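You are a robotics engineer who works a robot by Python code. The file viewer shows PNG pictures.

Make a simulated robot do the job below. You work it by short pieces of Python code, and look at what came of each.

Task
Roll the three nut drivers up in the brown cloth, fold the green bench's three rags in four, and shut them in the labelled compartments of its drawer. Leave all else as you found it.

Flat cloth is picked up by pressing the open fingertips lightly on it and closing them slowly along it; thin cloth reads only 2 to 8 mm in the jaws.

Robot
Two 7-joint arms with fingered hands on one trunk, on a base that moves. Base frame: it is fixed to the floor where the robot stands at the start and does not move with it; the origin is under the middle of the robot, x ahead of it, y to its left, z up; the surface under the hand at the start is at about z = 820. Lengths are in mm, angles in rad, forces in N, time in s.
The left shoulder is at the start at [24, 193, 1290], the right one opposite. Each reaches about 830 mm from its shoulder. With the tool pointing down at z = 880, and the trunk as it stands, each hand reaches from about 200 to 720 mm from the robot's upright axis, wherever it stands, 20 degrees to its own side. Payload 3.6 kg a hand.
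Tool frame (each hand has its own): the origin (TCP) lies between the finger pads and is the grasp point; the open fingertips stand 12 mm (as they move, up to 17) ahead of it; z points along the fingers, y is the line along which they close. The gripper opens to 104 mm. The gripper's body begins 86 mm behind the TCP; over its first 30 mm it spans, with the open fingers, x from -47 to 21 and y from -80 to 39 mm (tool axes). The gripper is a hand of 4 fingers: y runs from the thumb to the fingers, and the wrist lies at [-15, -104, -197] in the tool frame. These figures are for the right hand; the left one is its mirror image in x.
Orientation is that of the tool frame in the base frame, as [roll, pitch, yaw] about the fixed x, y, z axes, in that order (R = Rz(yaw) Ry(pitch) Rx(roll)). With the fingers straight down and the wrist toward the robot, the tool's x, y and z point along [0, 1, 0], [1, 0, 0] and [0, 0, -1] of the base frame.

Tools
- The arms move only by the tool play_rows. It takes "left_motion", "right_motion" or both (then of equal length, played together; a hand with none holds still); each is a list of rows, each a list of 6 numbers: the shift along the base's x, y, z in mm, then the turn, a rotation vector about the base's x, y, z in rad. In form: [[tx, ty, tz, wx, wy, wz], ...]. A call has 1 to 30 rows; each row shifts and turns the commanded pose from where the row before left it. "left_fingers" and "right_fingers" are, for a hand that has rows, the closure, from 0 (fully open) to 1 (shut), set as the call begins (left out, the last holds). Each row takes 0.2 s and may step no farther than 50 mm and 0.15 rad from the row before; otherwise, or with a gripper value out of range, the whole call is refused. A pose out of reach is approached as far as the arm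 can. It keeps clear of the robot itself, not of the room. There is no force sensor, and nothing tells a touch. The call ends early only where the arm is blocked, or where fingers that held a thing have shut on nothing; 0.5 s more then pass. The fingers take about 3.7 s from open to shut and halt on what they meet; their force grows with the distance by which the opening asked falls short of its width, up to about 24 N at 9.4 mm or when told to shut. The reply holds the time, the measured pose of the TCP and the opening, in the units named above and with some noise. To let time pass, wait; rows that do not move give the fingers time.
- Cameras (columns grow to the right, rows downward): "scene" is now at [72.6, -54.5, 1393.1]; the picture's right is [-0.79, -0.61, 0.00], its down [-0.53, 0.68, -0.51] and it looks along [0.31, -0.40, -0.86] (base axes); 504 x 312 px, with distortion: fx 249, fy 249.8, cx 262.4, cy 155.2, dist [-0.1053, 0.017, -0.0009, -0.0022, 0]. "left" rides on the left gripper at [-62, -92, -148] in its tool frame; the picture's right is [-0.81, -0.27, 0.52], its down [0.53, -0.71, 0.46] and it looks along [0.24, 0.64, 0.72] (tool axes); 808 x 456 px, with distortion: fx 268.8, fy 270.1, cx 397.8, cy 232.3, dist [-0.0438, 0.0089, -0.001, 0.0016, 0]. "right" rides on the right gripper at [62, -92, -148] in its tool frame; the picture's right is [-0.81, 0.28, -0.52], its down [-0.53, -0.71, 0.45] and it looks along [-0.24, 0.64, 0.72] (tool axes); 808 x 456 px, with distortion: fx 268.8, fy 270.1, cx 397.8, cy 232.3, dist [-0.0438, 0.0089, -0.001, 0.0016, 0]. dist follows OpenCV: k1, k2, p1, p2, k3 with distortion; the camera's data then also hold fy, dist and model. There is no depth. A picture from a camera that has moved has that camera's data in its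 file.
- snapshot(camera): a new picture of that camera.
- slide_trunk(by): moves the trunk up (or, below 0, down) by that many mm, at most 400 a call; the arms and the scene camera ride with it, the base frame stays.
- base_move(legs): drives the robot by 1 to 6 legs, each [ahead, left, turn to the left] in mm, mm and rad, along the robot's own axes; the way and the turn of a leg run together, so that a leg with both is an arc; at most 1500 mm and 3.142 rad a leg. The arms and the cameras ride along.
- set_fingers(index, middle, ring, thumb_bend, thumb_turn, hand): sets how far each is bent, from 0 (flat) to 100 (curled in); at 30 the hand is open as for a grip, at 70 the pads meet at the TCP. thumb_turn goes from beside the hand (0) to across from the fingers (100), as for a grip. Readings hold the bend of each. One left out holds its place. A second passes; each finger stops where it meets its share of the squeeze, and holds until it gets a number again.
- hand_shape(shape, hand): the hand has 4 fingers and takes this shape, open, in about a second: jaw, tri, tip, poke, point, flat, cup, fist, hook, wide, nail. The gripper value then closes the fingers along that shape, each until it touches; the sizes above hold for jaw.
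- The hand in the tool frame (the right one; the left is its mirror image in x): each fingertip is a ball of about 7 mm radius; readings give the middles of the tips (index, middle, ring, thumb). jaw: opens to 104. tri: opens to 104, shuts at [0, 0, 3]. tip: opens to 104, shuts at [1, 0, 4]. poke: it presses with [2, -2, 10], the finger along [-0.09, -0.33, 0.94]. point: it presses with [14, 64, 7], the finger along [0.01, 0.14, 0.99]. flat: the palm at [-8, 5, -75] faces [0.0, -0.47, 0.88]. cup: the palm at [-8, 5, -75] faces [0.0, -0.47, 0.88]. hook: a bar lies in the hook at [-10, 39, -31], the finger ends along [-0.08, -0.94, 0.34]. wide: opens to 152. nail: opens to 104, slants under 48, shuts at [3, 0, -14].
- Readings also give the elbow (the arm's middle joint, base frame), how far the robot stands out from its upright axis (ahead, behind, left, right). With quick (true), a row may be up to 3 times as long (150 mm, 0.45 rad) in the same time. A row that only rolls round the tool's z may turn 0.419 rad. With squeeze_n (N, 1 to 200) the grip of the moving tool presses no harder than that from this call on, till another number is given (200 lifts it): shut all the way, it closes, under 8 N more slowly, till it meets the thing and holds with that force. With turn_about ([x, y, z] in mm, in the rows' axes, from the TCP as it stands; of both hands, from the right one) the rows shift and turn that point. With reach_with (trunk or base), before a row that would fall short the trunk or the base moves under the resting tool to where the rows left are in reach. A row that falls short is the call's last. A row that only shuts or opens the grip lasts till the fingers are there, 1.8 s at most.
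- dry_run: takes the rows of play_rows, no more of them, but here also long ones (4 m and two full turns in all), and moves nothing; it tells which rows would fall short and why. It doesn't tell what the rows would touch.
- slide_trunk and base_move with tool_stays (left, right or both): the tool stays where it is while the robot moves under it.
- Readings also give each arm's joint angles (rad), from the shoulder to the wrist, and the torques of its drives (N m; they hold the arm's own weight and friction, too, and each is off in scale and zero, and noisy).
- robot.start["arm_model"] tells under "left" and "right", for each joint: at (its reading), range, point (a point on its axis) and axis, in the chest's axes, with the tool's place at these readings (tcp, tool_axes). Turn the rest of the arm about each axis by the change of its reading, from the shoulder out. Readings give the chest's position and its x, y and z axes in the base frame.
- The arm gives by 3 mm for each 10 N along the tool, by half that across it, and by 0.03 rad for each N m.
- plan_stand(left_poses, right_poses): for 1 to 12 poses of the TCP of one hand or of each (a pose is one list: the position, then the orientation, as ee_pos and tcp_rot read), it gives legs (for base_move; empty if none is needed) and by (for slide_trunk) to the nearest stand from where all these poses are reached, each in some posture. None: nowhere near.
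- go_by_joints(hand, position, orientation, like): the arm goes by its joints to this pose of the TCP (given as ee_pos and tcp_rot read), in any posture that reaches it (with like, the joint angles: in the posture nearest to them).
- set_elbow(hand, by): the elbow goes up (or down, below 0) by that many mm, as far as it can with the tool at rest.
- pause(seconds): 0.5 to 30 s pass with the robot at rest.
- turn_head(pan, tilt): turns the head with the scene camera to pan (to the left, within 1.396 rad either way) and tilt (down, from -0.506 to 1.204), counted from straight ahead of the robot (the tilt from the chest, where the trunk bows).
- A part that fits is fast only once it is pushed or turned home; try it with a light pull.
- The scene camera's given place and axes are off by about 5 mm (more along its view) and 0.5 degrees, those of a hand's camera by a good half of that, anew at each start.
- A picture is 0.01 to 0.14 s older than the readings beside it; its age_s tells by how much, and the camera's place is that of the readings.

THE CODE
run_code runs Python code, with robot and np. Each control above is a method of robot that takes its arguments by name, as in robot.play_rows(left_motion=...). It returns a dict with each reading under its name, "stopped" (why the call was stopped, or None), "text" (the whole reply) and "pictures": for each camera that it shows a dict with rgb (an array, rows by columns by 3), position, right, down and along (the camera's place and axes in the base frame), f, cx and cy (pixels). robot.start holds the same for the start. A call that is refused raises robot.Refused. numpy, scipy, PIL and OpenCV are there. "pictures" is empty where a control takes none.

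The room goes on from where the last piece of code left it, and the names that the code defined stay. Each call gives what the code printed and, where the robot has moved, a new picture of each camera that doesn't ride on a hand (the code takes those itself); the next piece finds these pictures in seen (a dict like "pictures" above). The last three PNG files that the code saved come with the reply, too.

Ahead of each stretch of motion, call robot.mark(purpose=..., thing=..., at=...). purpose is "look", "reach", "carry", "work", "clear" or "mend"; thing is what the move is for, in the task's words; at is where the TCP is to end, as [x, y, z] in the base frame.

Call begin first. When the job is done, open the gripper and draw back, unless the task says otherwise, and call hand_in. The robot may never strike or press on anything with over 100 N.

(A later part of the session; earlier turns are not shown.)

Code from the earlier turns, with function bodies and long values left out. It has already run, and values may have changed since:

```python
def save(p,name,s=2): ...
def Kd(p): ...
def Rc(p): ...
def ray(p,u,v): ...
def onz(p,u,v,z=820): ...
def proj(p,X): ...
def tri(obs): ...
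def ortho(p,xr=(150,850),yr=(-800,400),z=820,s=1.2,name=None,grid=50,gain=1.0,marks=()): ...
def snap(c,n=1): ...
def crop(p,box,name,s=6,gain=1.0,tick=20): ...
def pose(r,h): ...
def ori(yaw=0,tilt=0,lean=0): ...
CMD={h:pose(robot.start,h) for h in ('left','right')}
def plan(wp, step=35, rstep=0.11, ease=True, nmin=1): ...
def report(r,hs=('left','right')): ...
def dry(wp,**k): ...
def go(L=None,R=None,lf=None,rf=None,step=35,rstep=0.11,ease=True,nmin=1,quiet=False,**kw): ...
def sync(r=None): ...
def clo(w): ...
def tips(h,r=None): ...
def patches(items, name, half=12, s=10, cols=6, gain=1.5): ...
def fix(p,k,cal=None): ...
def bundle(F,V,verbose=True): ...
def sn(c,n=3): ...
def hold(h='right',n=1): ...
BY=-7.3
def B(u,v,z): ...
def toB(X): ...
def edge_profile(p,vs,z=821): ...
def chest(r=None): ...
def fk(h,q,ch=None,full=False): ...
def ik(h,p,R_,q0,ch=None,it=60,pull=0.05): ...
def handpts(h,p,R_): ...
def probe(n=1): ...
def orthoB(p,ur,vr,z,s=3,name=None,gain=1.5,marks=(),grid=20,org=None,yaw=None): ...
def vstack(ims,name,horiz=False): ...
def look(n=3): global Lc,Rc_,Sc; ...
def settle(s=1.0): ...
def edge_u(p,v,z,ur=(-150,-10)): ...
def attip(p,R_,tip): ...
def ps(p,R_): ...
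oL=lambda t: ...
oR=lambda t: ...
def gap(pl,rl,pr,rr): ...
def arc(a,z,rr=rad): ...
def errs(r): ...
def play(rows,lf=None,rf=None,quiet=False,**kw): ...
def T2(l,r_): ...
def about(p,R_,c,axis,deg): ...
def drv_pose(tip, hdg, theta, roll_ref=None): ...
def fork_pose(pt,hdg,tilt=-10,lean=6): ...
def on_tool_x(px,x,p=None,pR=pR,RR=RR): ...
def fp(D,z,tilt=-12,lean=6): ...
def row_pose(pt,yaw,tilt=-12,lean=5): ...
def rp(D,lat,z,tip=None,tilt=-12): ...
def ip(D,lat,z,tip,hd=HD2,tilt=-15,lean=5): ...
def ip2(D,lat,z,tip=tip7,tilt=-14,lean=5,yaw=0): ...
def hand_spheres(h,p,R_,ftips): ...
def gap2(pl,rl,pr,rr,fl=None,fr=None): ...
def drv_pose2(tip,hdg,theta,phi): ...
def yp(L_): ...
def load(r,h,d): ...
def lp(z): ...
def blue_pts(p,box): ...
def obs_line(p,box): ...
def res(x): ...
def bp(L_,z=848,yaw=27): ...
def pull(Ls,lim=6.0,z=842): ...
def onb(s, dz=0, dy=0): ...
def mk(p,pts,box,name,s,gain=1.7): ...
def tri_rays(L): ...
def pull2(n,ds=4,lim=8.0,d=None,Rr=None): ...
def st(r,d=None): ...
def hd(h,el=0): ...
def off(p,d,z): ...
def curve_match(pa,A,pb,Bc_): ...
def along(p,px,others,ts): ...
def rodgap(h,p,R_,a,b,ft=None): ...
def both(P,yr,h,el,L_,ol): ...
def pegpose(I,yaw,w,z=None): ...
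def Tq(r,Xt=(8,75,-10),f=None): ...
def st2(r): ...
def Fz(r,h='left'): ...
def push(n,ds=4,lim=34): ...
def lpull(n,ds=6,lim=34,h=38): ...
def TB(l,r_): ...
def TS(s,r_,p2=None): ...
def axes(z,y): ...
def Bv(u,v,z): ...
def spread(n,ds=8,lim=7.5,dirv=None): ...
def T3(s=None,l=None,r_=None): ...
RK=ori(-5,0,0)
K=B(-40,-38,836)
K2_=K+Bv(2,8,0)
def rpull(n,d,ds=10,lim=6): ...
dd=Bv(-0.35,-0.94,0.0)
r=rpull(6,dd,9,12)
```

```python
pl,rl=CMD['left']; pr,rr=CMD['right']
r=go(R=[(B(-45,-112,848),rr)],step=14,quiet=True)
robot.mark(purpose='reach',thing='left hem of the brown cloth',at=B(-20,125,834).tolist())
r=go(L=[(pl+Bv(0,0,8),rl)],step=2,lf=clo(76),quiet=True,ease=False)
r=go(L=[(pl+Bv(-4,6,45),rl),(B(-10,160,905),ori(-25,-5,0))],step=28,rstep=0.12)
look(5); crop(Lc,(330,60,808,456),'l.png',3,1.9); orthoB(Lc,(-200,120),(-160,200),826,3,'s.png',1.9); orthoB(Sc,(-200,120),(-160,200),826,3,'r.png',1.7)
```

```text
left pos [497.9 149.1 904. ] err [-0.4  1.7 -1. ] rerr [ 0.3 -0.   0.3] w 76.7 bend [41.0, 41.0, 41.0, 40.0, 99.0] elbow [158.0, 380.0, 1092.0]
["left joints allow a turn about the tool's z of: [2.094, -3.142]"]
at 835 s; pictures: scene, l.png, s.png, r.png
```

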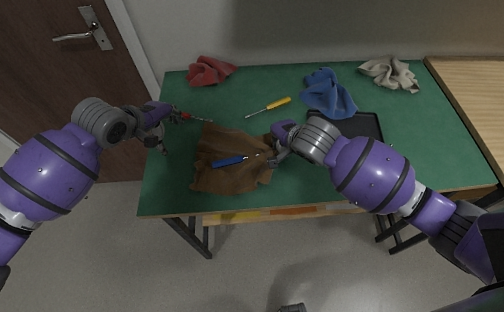

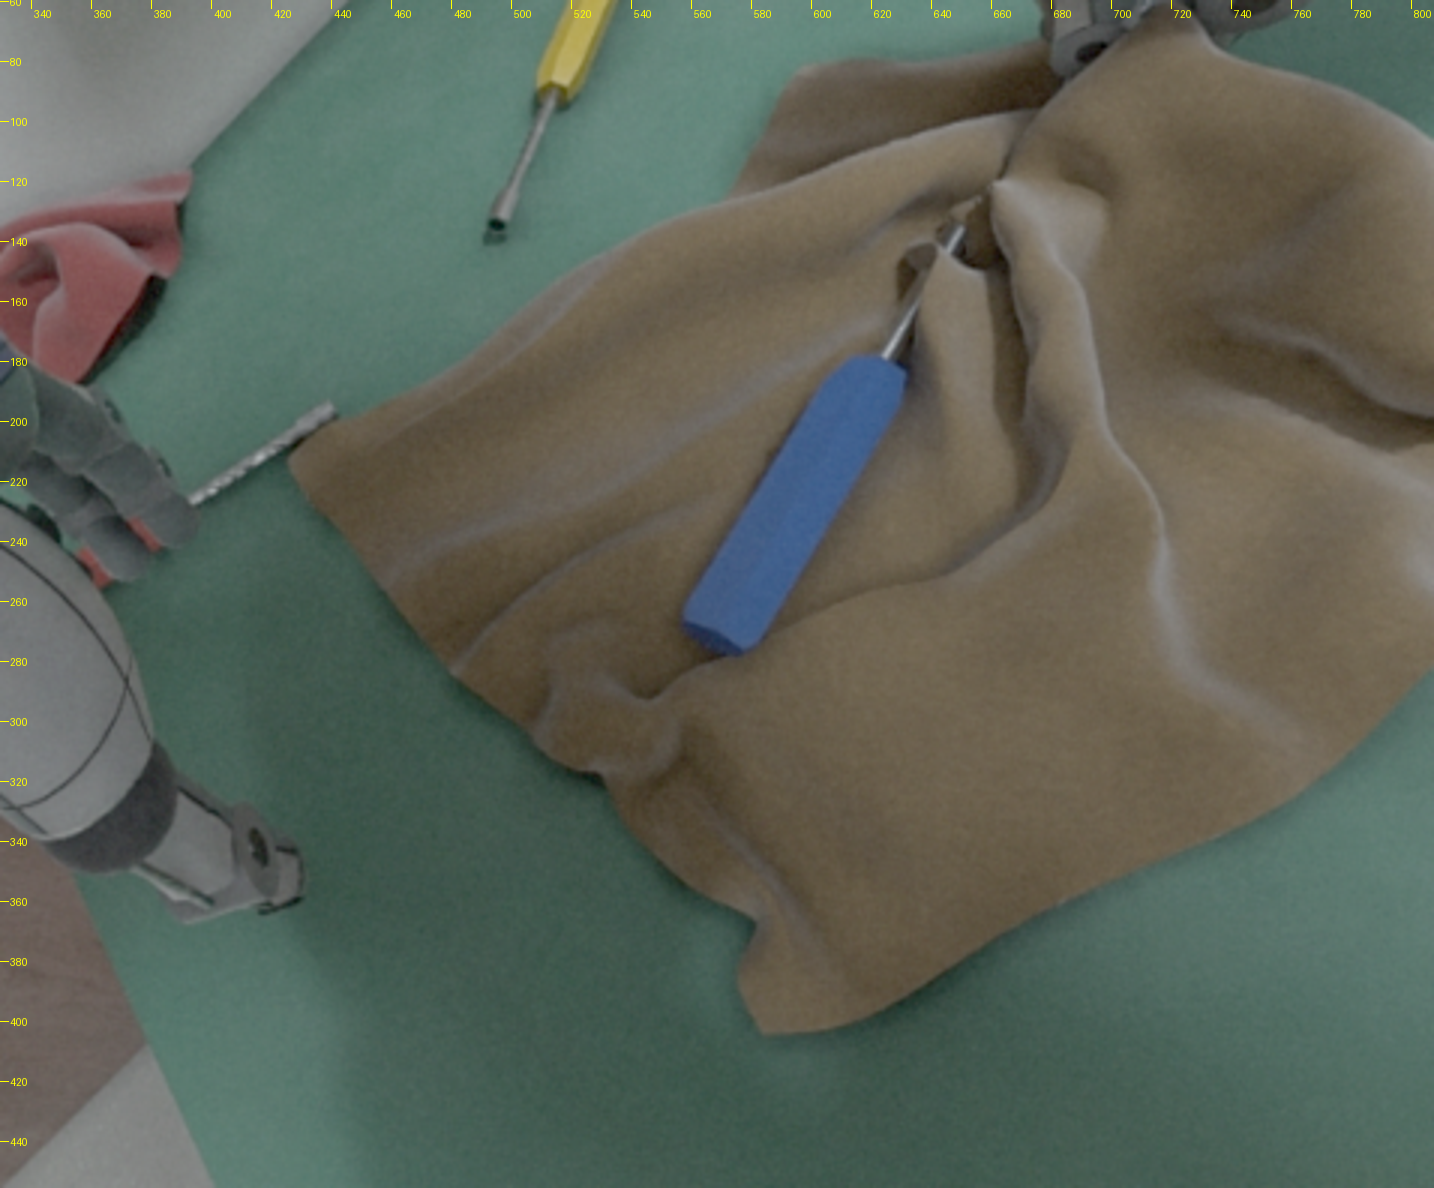

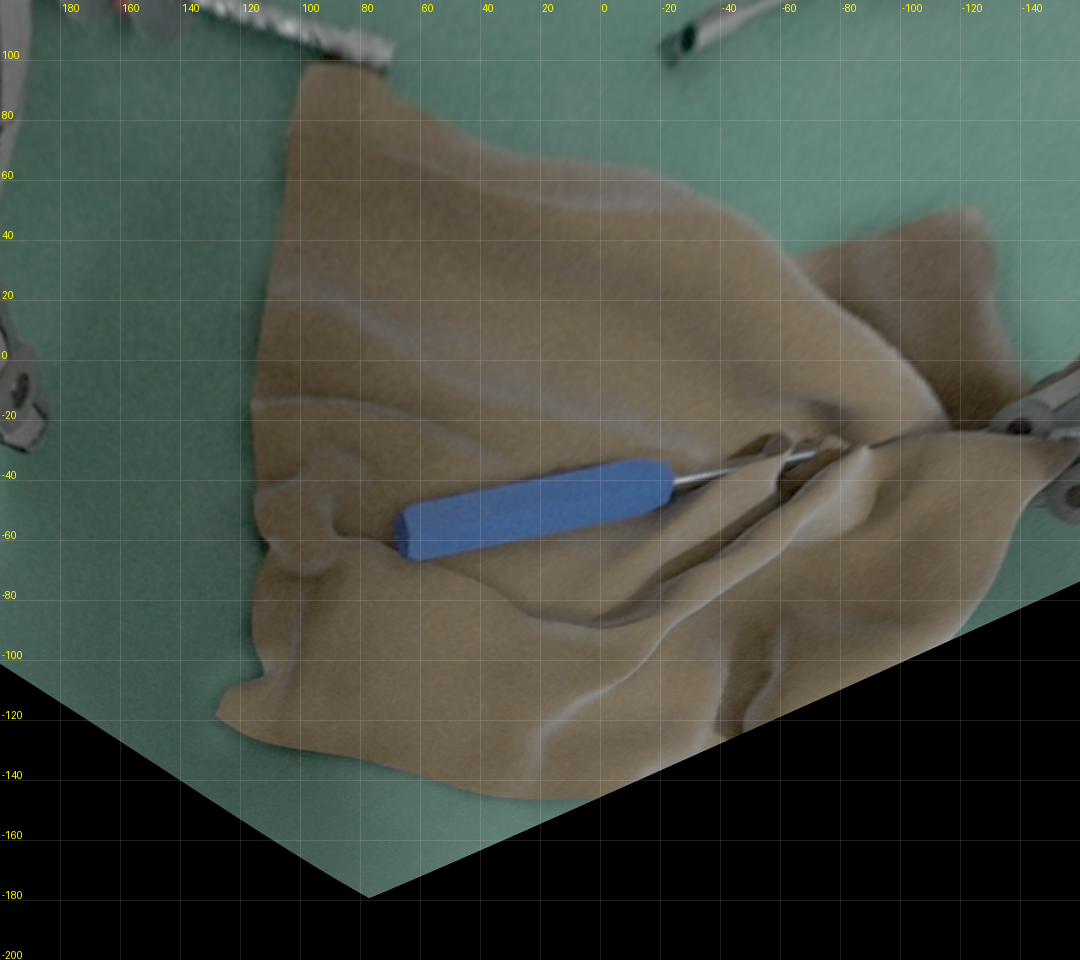

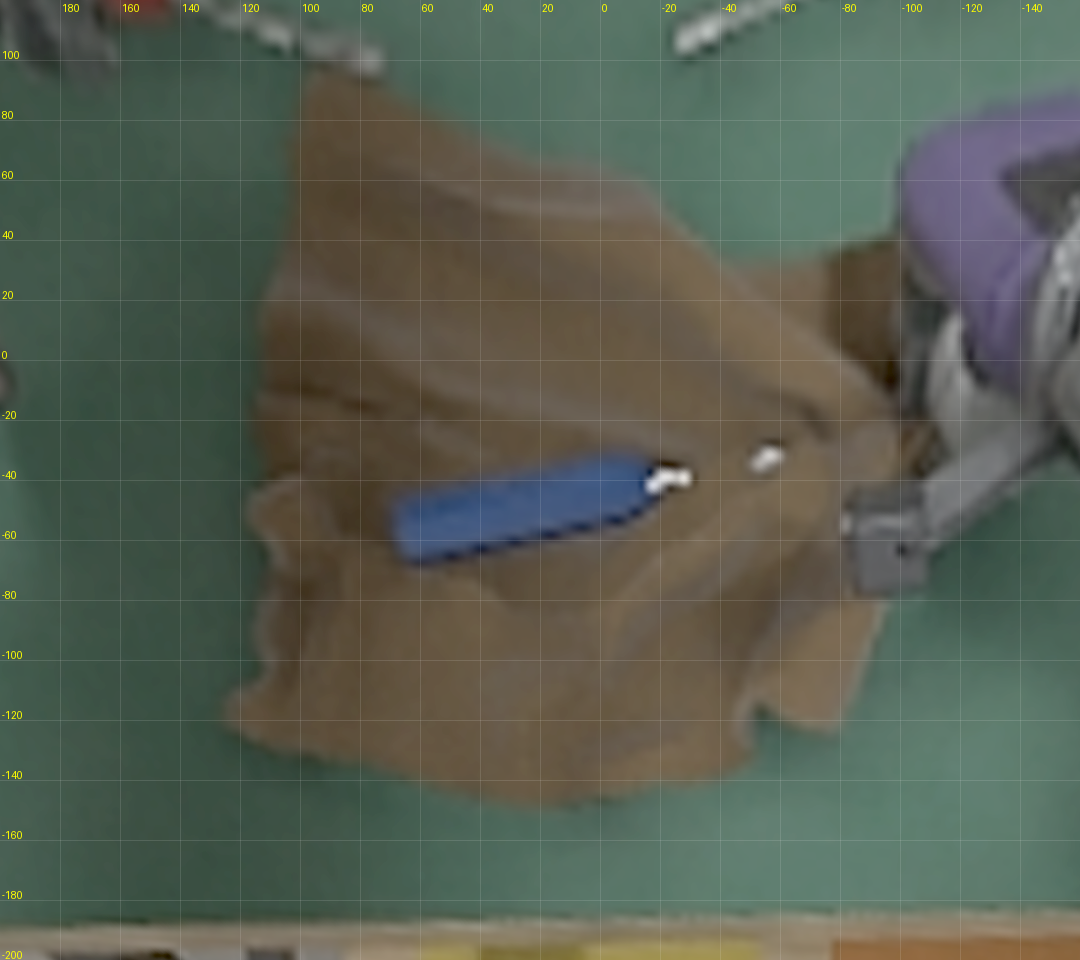

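```python
pr,rr=CMD['right']
robot.mark(purpose='work',thing='brown cloth',at=B(-28,-128,843).tolist())
r=go(R=[(B(-28,-128,843),ori(2,-2,0))],step=10,quiet=True)
pr,rr=CMD['right']
robot.mark(purpose='reach',thing='far right corner of the brown cloth',at=B(40,-120,835).tolist())
r=go(R=[(pr+Bv(0,0,3),rr)],step=0.7,rf=clo(70),quiet=True,ease=False)
r=go(R=[(pr+Bv(0,-8,42),rr),(B(10,-150,915),ori(28,-5,0))],step=26,rstep=0.12)
print(gap2(*CMD['left'],*CMD['right']))
look(5); crop(Rc_,(60,60,520,456),'l.png',3,1.9); orthoB(Rc_,(-200,140),(-180,180),826,3,'s.png',1.9); orthoB(Lc,(-200,140),(-180,180),826,3,'r.png',1.9)
```

```text
right pos [ 479.  -164.8  915.7] err [ 0.2 -2.1  0.7] rerr [-0.2  0.1  0.2] w 71.4 bend [43.0, 43.0, 43.0, 42.0, 99.0] elbow [137.0, -392.0, 1089.0]
["right joints allow a turn about the tool's z of: [3.665, -2.967]"]
(np.float64(241.0), 1, 1)
at 840 s; pictures: scene, l.png, s.png, r.png
```

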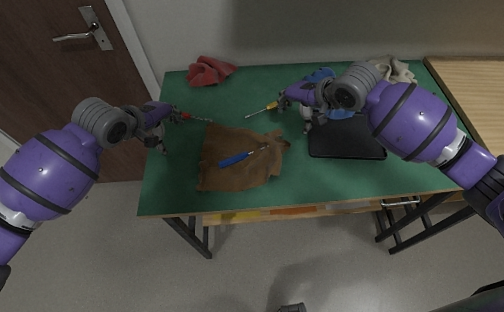

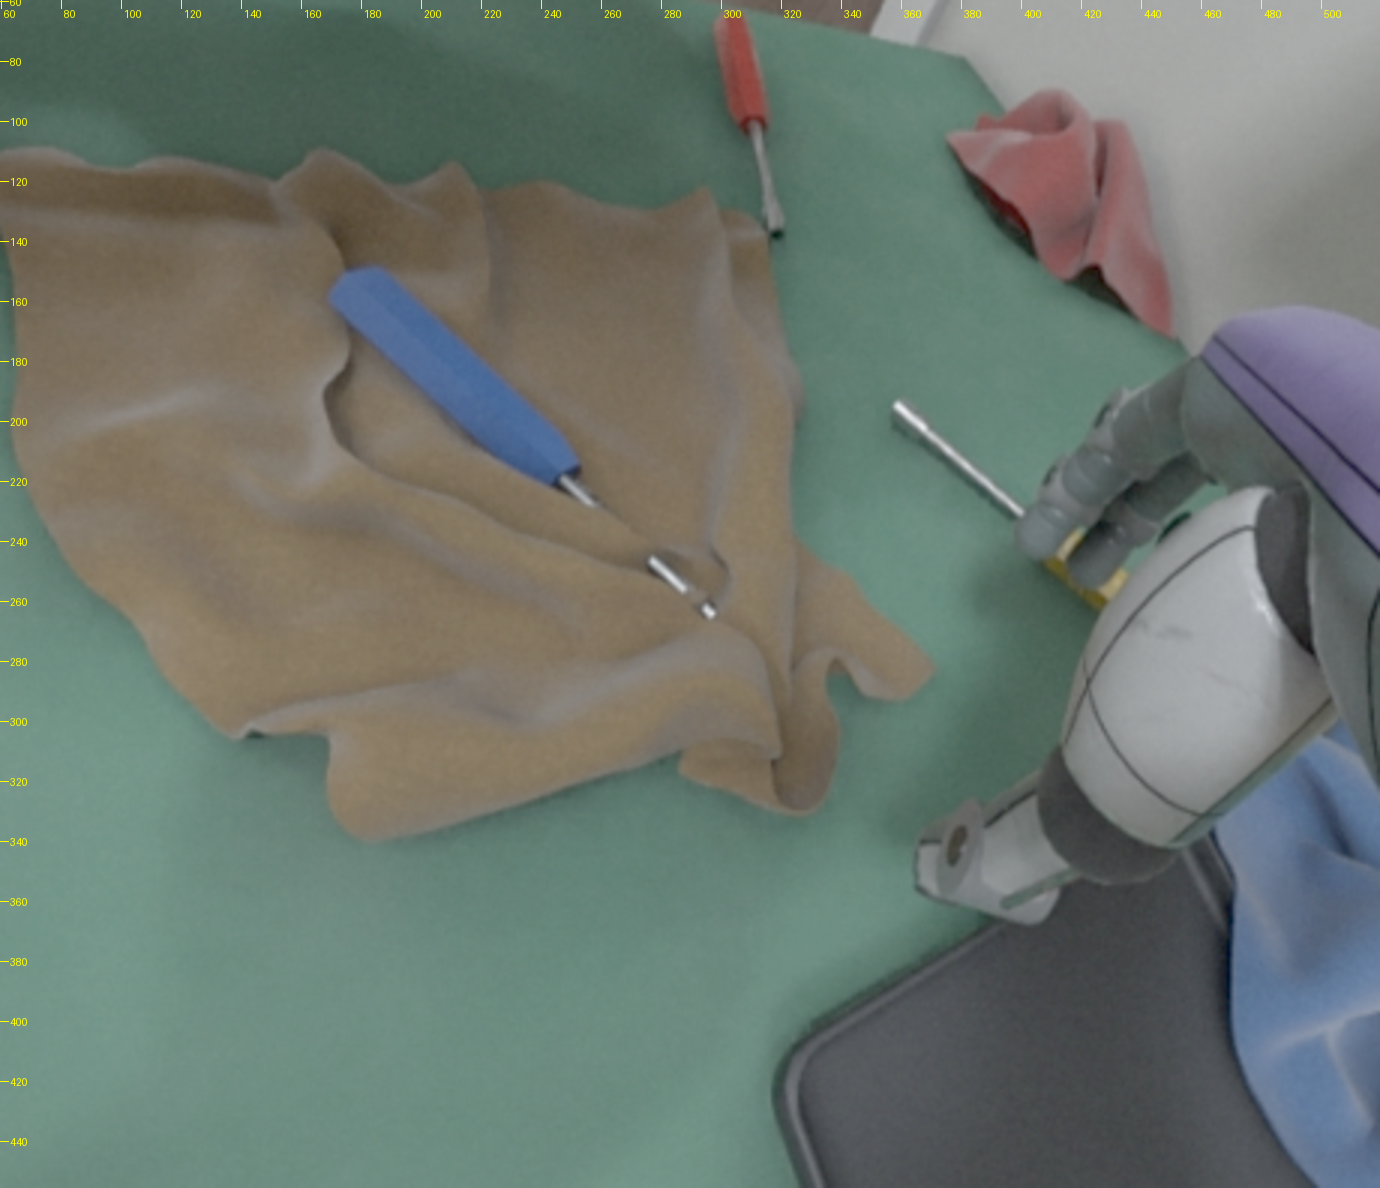

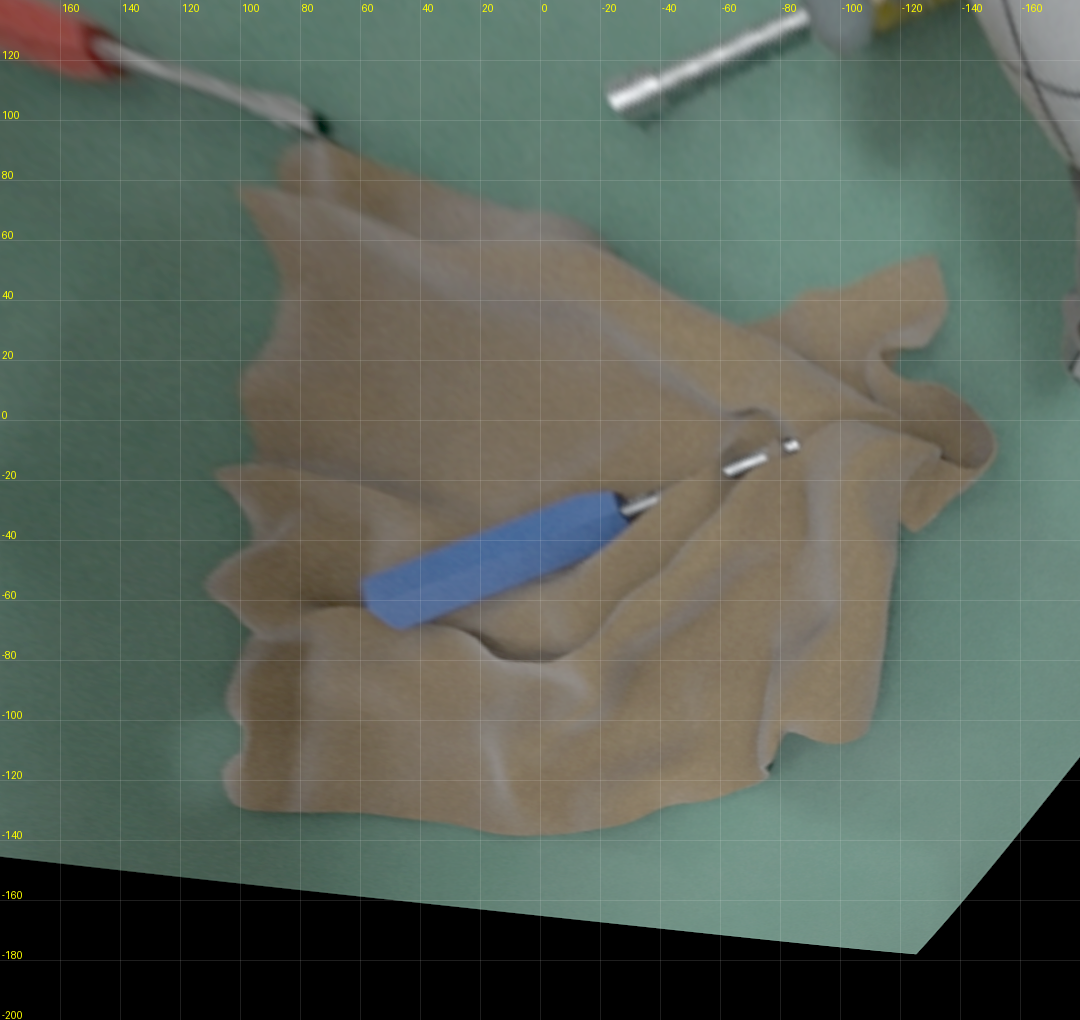

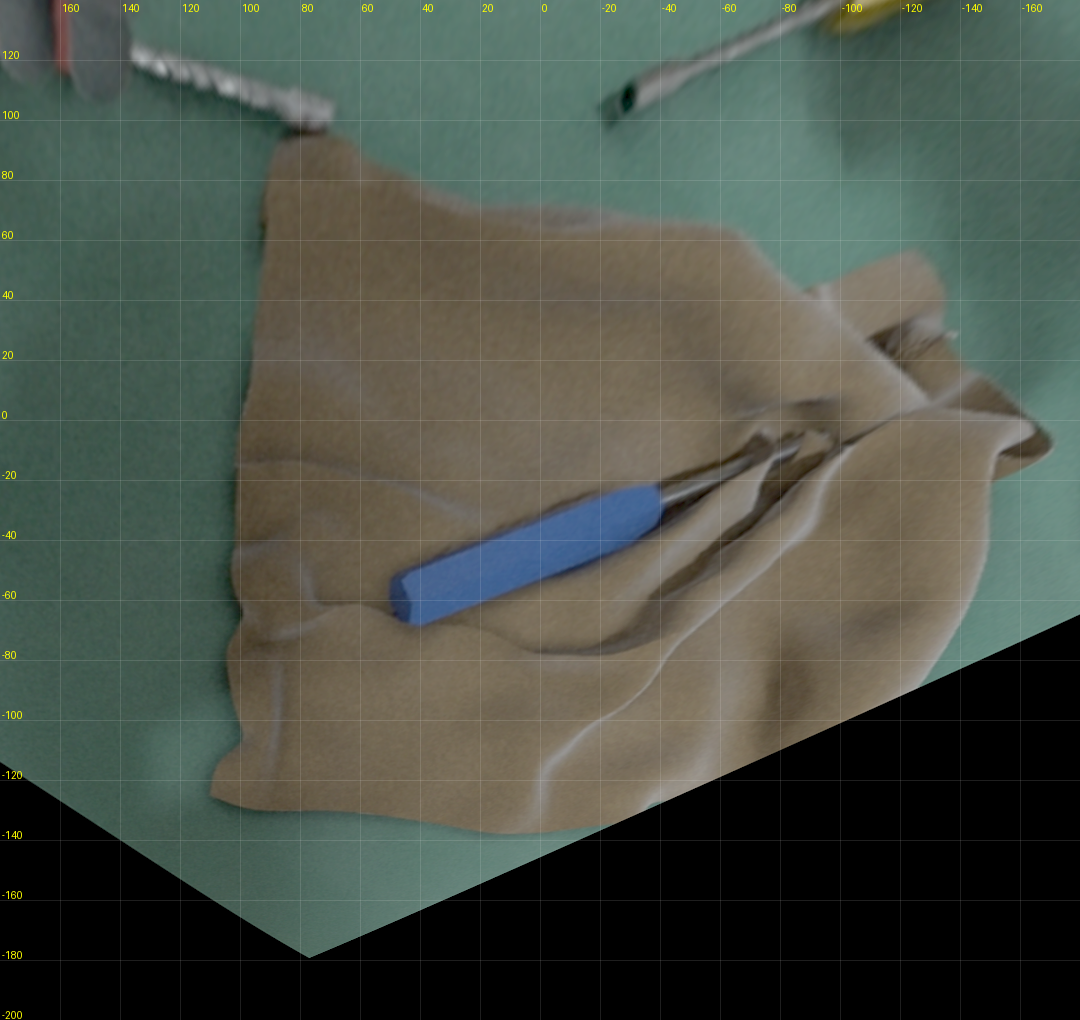

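```python
print(T3(None,None,None) if False else '', TB((586,246),(180,156)) if False else '')
Xs,_=tri([(Rc_,*proj(Rc_,B(-29,-27,826))),(Lc,*proj(Lc,B(-28,-40,826)))]); Xb,_=tri([(Rc_,*proj(Rc_,B(-61,54,826))),(Lc,*proj(Lc,B(-60,46,826)))])
print(toB(Xs).round(),toB(Xb).round())
ax=(Xb-Xs); ax[2]=0; ax/=np.linalg.norm(ax); hdg=np.degrees(np.arctan2(ax[1],ax[0])); print(hdg)
K=Xb-42*ax; K[2]=836.5; RK=ori(hdg-90,0,0)
print(toB(K),gap2(K,RK,*CMD['right']))
robot.mark(purpose='reach',thing='blue nut driver',at=K.tolist())
r=go(L=[(K+Bv(0,25,60),ori(hdg-98,0,0)),(K+[0,0,25],RK),(K,RK)],step=[32,22,10],rstep=0.12,lf=clo(30))
look(3); crop(Lc,(300,150,600,400),'l.png',3,1.9); crop(Rc_,(100,60,360,300),'r.png',4,1.9)
```

```text
[-33. -33. 836.] [-62.  48. 832.]
102.83702780683075
[-47.75064342   8.90572729 836.5       ] (np.float64(61.4), 28, 28)
left pos [441.    3.6 835.4] err [-0.7  1.3 -1.1] rerr [0.1 0.4 0.1] w 29.1 bend [58.0, 58.0, 58.0, 59.0, 100.0] elbow [156.0, 220.0, 1018.0]
["left joints allow a turn about the tool's z of: [2.618, -1.396]"]
at 843 s; pictures: scene, l.png, r.png
```

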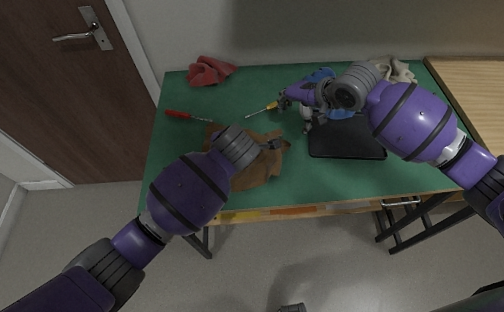

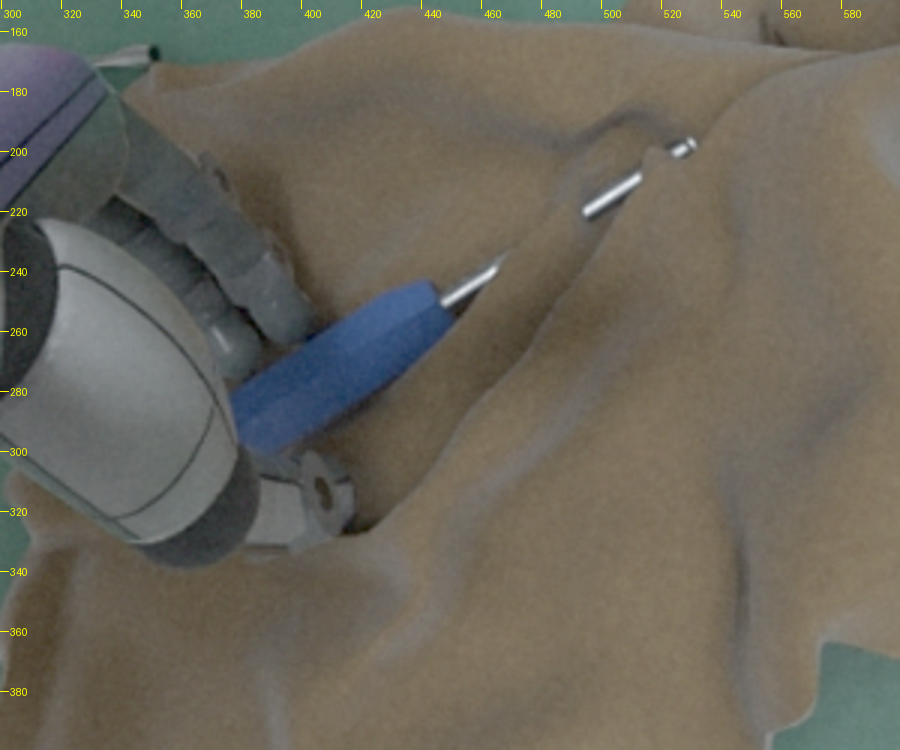

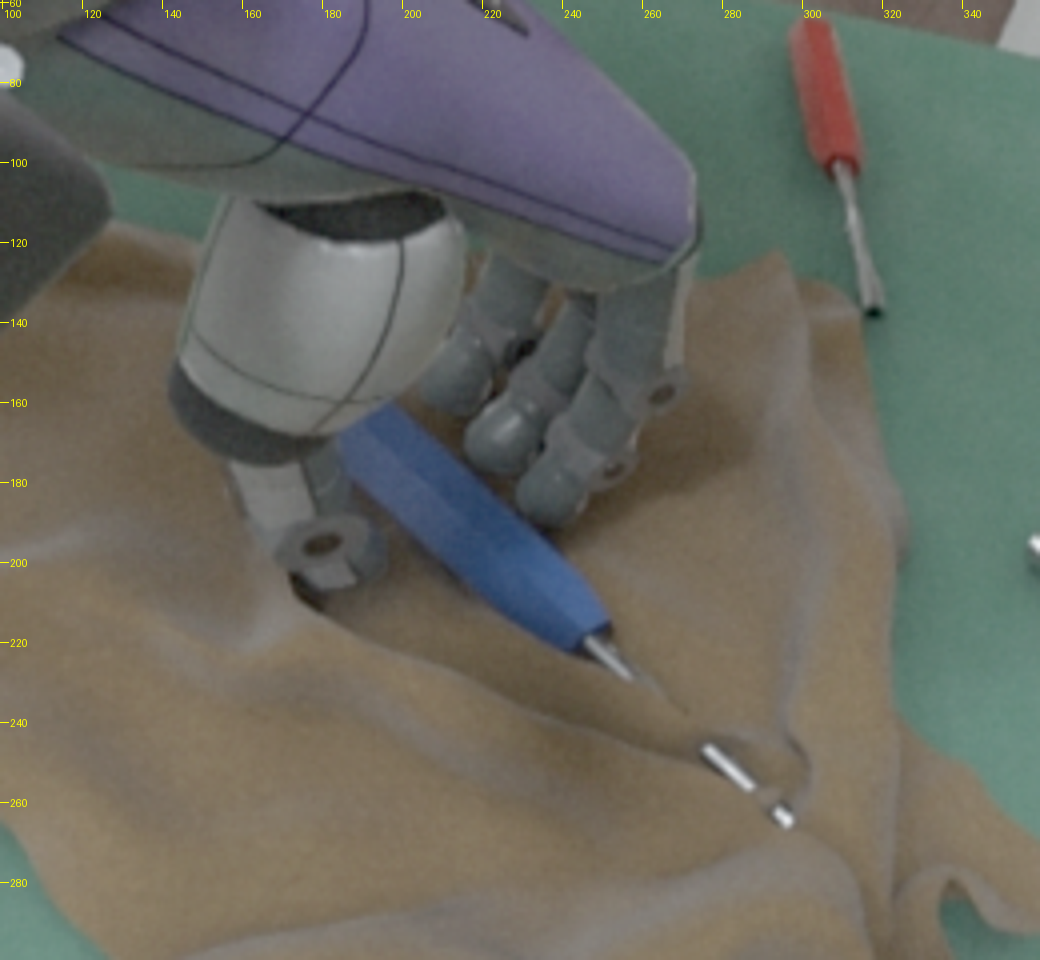

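```python
r=play(hold('left',1),lf=1.0,squeeze_n=10,quiet=True); r=play(hold('left',1),quiet=True); print(r['left_gripper_width'],r['left_bend'])
robot.mark(purpose='carry',thing='blue nut driver',at=B(-32,22,837).tolist())
RB=ori(BY,0,0)
r=go(L=[(K+[0,0,9],RK),(B(-34,20,846),ori(BY+1,0,0)),(B(-32,22,837),RB)],step=8,rstep=0.06)
look(4); crop(Lc,(300,100,700,420),'l.png',3,1.9); crop(Rc_,(100,60,420,360),'r.png',4,1.9); orthoB(Rc_,(-200,140),(-180,180),826,3,'s.png',1.9)
```

```text
10.9 [65.0, 66.0, 67.0, 65.0, 100.0]
left pos [458.3  14.  836.4] err [-0.7  0.7 -0.6] rerr [0.2 0.1 0.3] w 10.9 bend [65.0, 66.0, 67.0, 65.0, 100.0] elbow [169.0, 261.0, 1034.0]
["left joints allow a turn about the tool's z of: [2.094, -1.92]"]
at 847 s; pictures: scene, l.png, r.png, s.png
```

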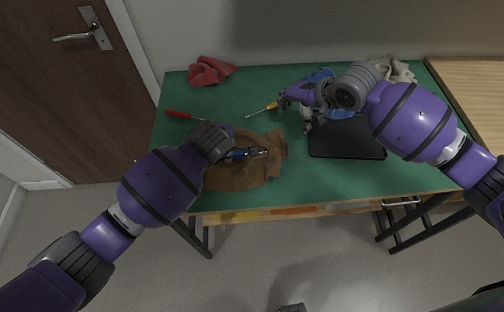

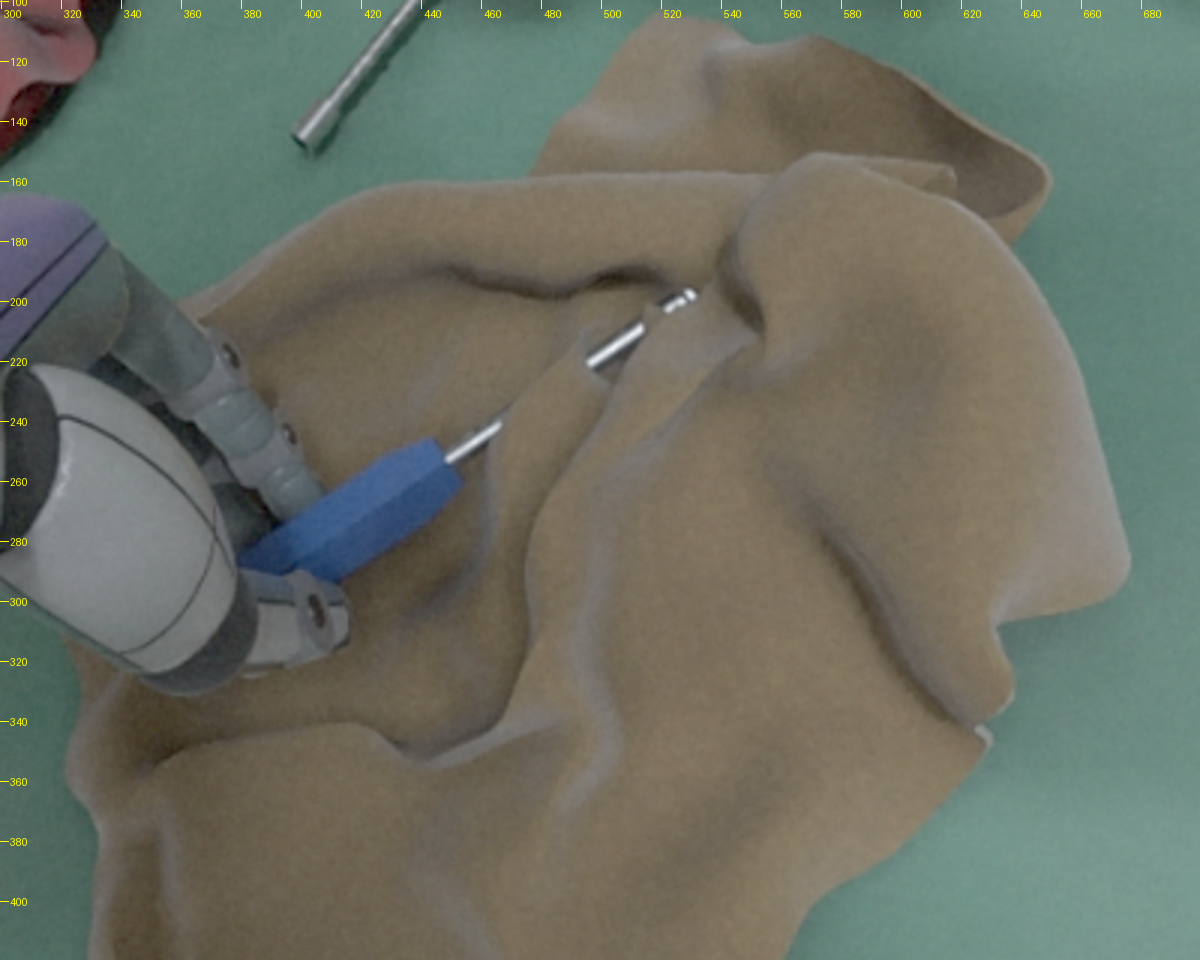

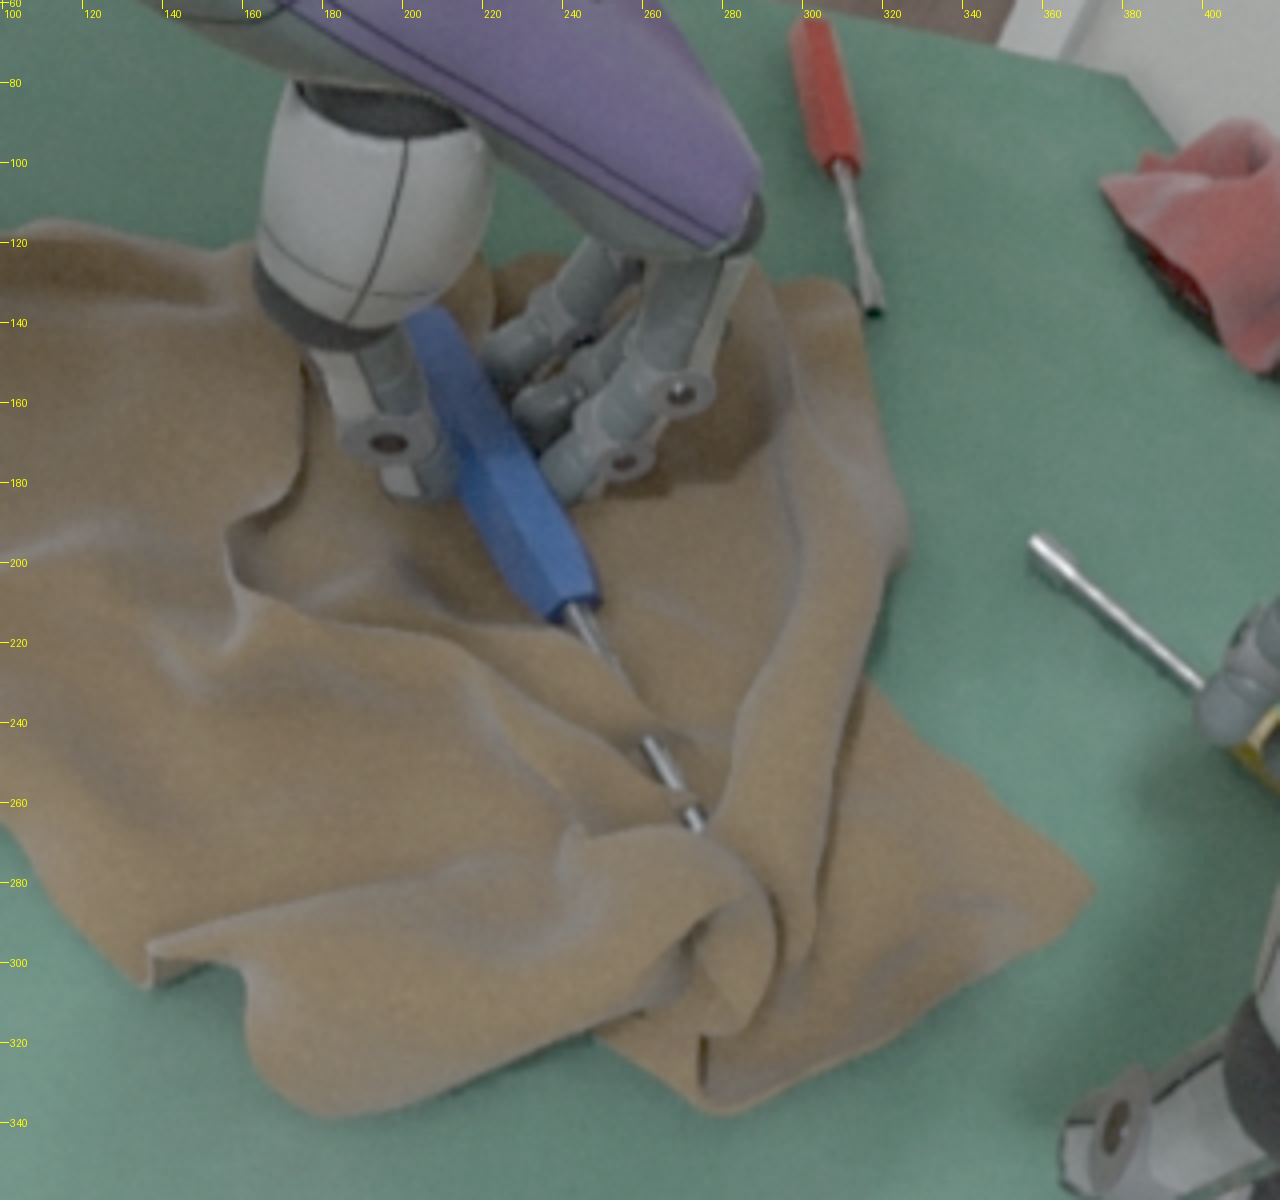

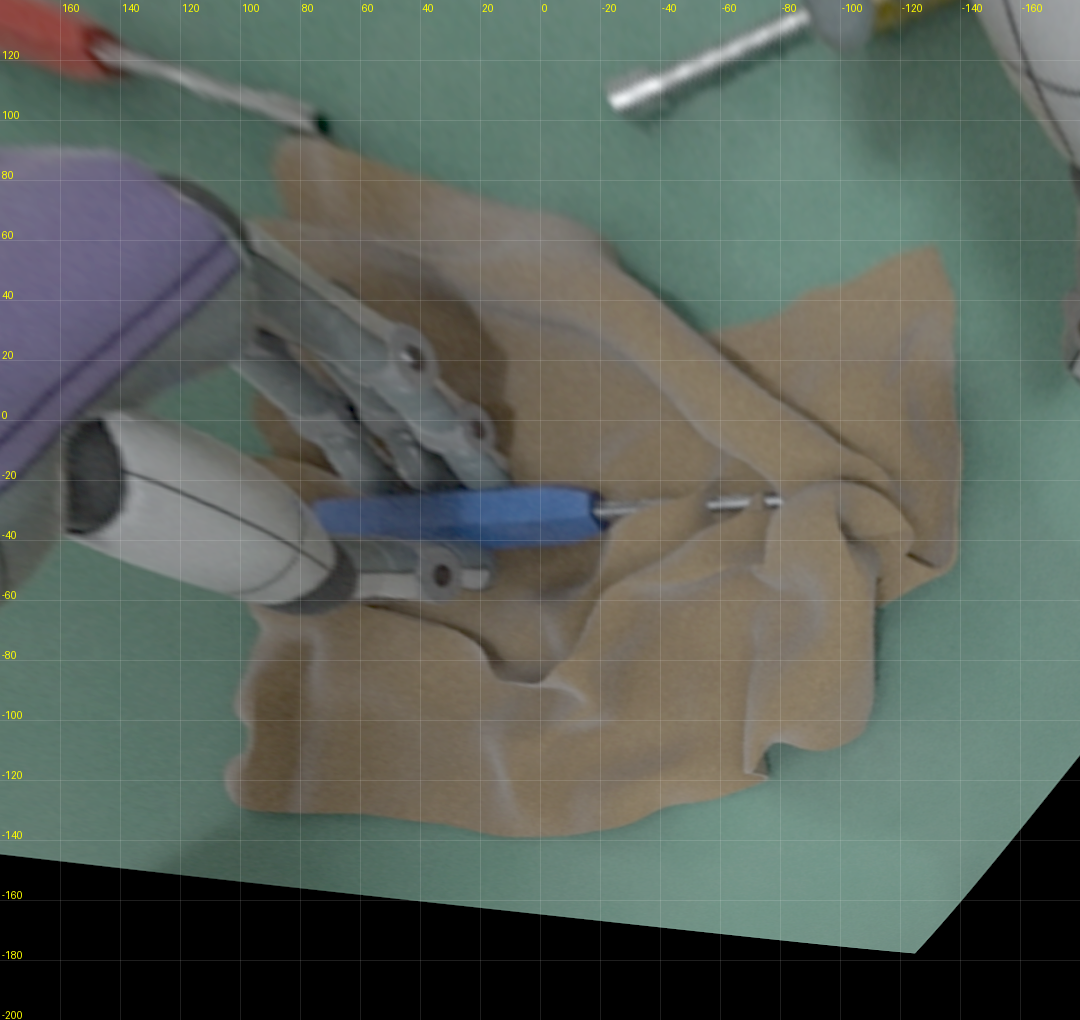

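```python
K=B(34,-114,833); RK=ori(38,0,0)
print(gap2(*CMD['left'],K,RK))
robot.mark(purpose='reach',thing='far right corner of the brown cloth',at=K.tolist())
r=go(R=[(K+[0,0,25],RK),(K,RK)],step=[28,10],rf=clo(70),quiet=True)
r=play(hold('right',1),rf=1.0,squeeze_n=200,quiet=True); r=play(hold('right',4),quiet=True); print(r['right_bend'])
robot.mark(purpose='work',thing='brown cloth',at=B(72,-134,842).tolist())
r=go(R=[(B(44,-120,846),RK),(B(72,-136,842),ori(34,0,0))],step=10)
look(4); crop(Rc_,(100,60,520,400),'r.png',3,1.9); orthoB(Lc,(-200,140),(-180,180),826,3,'s.png',1.9)
```

```text
(np.float64(63.8), 28, 28)
[70.0, 71.0, 72.0, 70.0, 100.0]
right pos [ 541.9 -158.6  842.7] err [-0.1 -2.   0.7] rerr [ 0.1  0.4 -0. ] w 0.0 bend [70.0, 71.0, 72.0, 70.0, 100.0] elbow [197.0, -328.0, 1085.0]
["right joints allow a turn about the tool's z of: [2.094, -0.698]"]
at 854 s; pictures: scene, r.png, s.png
```

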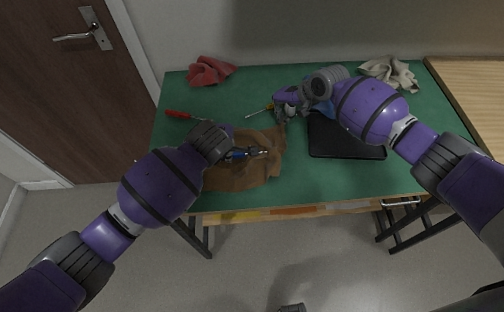

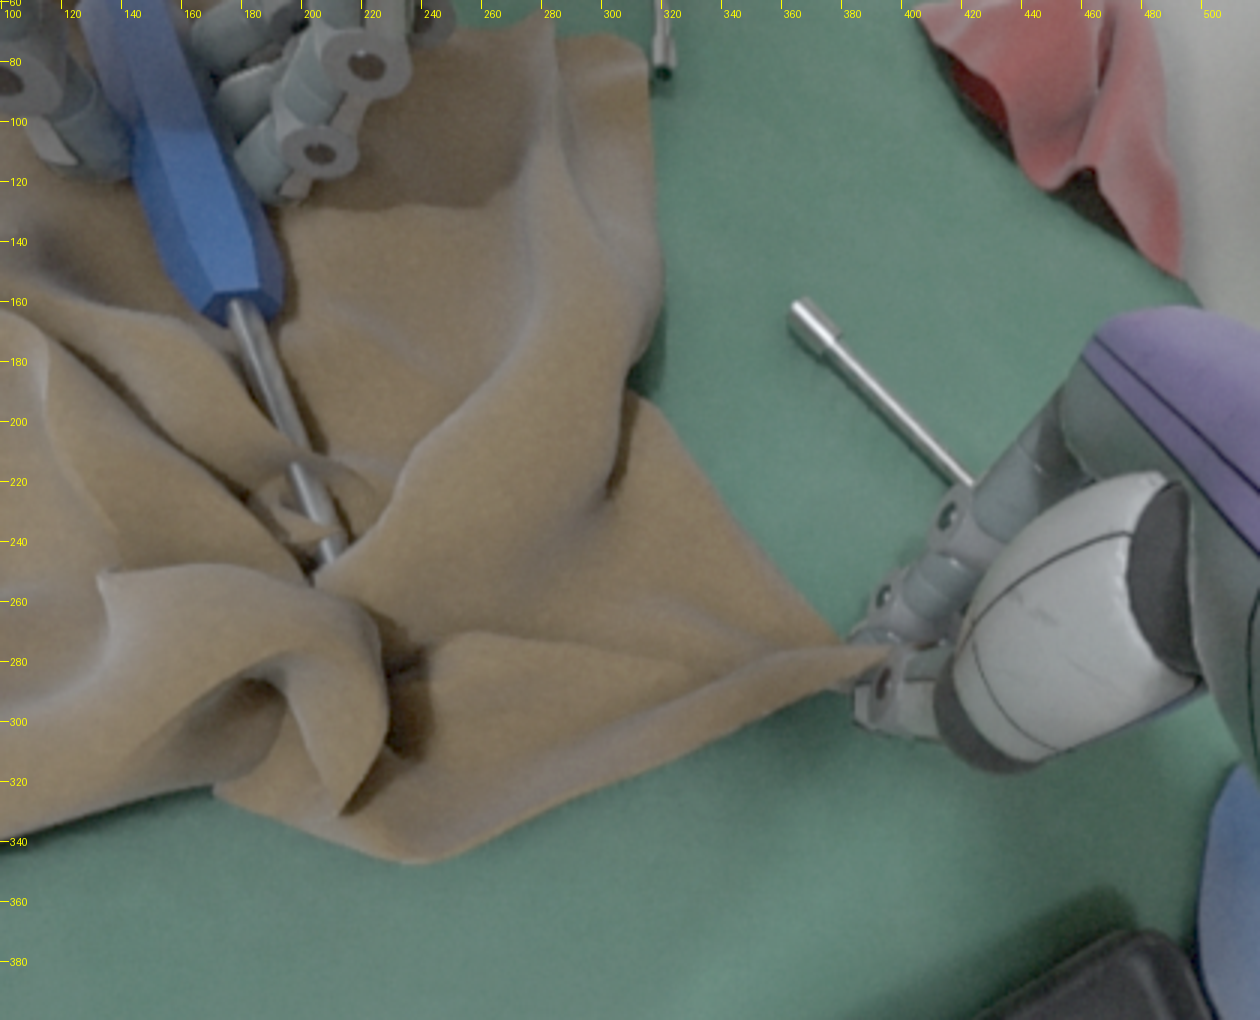

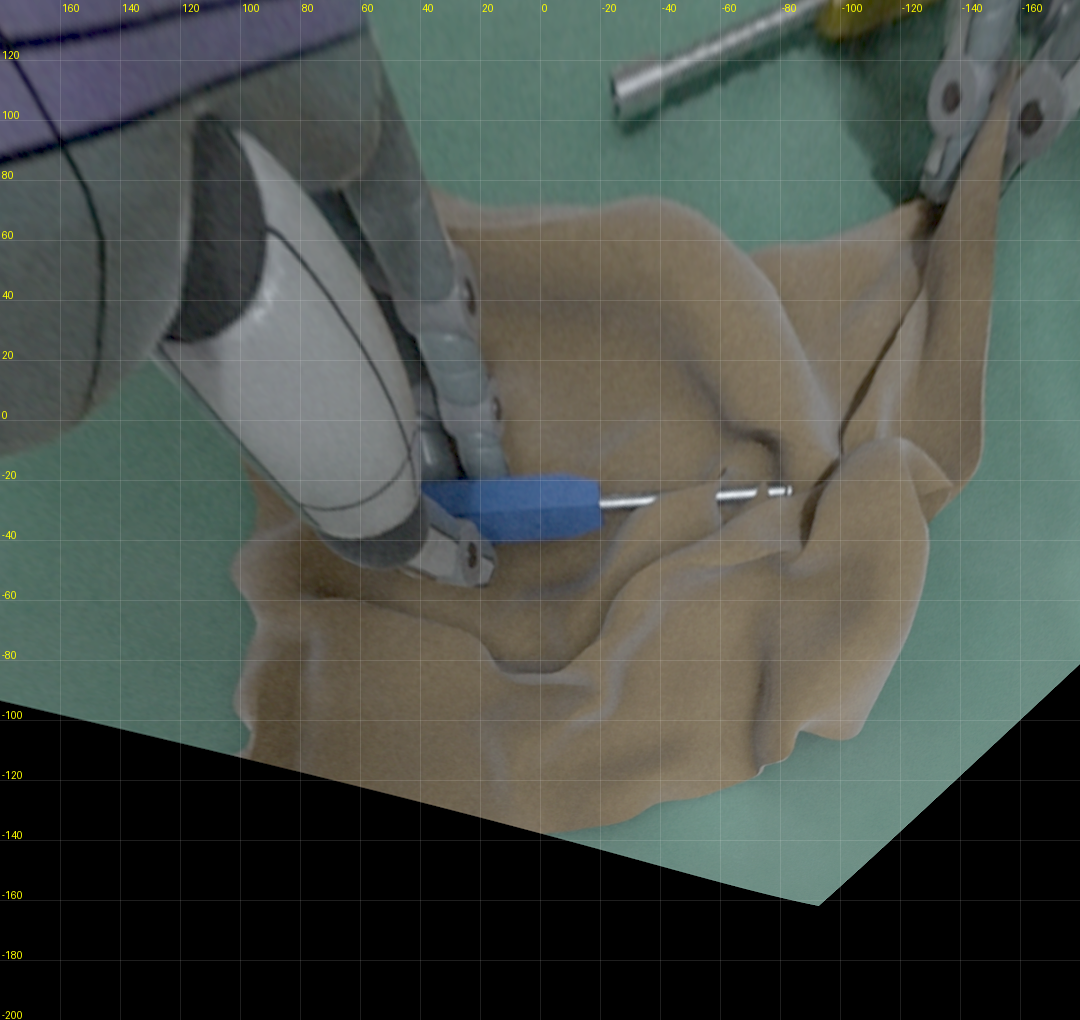

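```python
r=go(R=[(B(90,-160,848),ori(34,0,0))],step=8)
look(4); crop(Rc_,(100,60,520,400),'r.png',3,1.9); orthoB(Lc,(-200,140),(-200,160),826,3,'s.png',1.9)
```

```text
right pos [ 557.5 -184.7  848.9] err [ 0.7 -2.   0.9] rerr [ 0.1  0.3 -0. ] w 0.0 bend [70.0, 71.0, 72.0, 70.0, 100.0] elbow [205.0, -330.0, 1095.0]
["right joints allow a turn about the tool's z of: [2.094, -0.698]"]
at 858 s; pictures: scene, r.png, s.png
```

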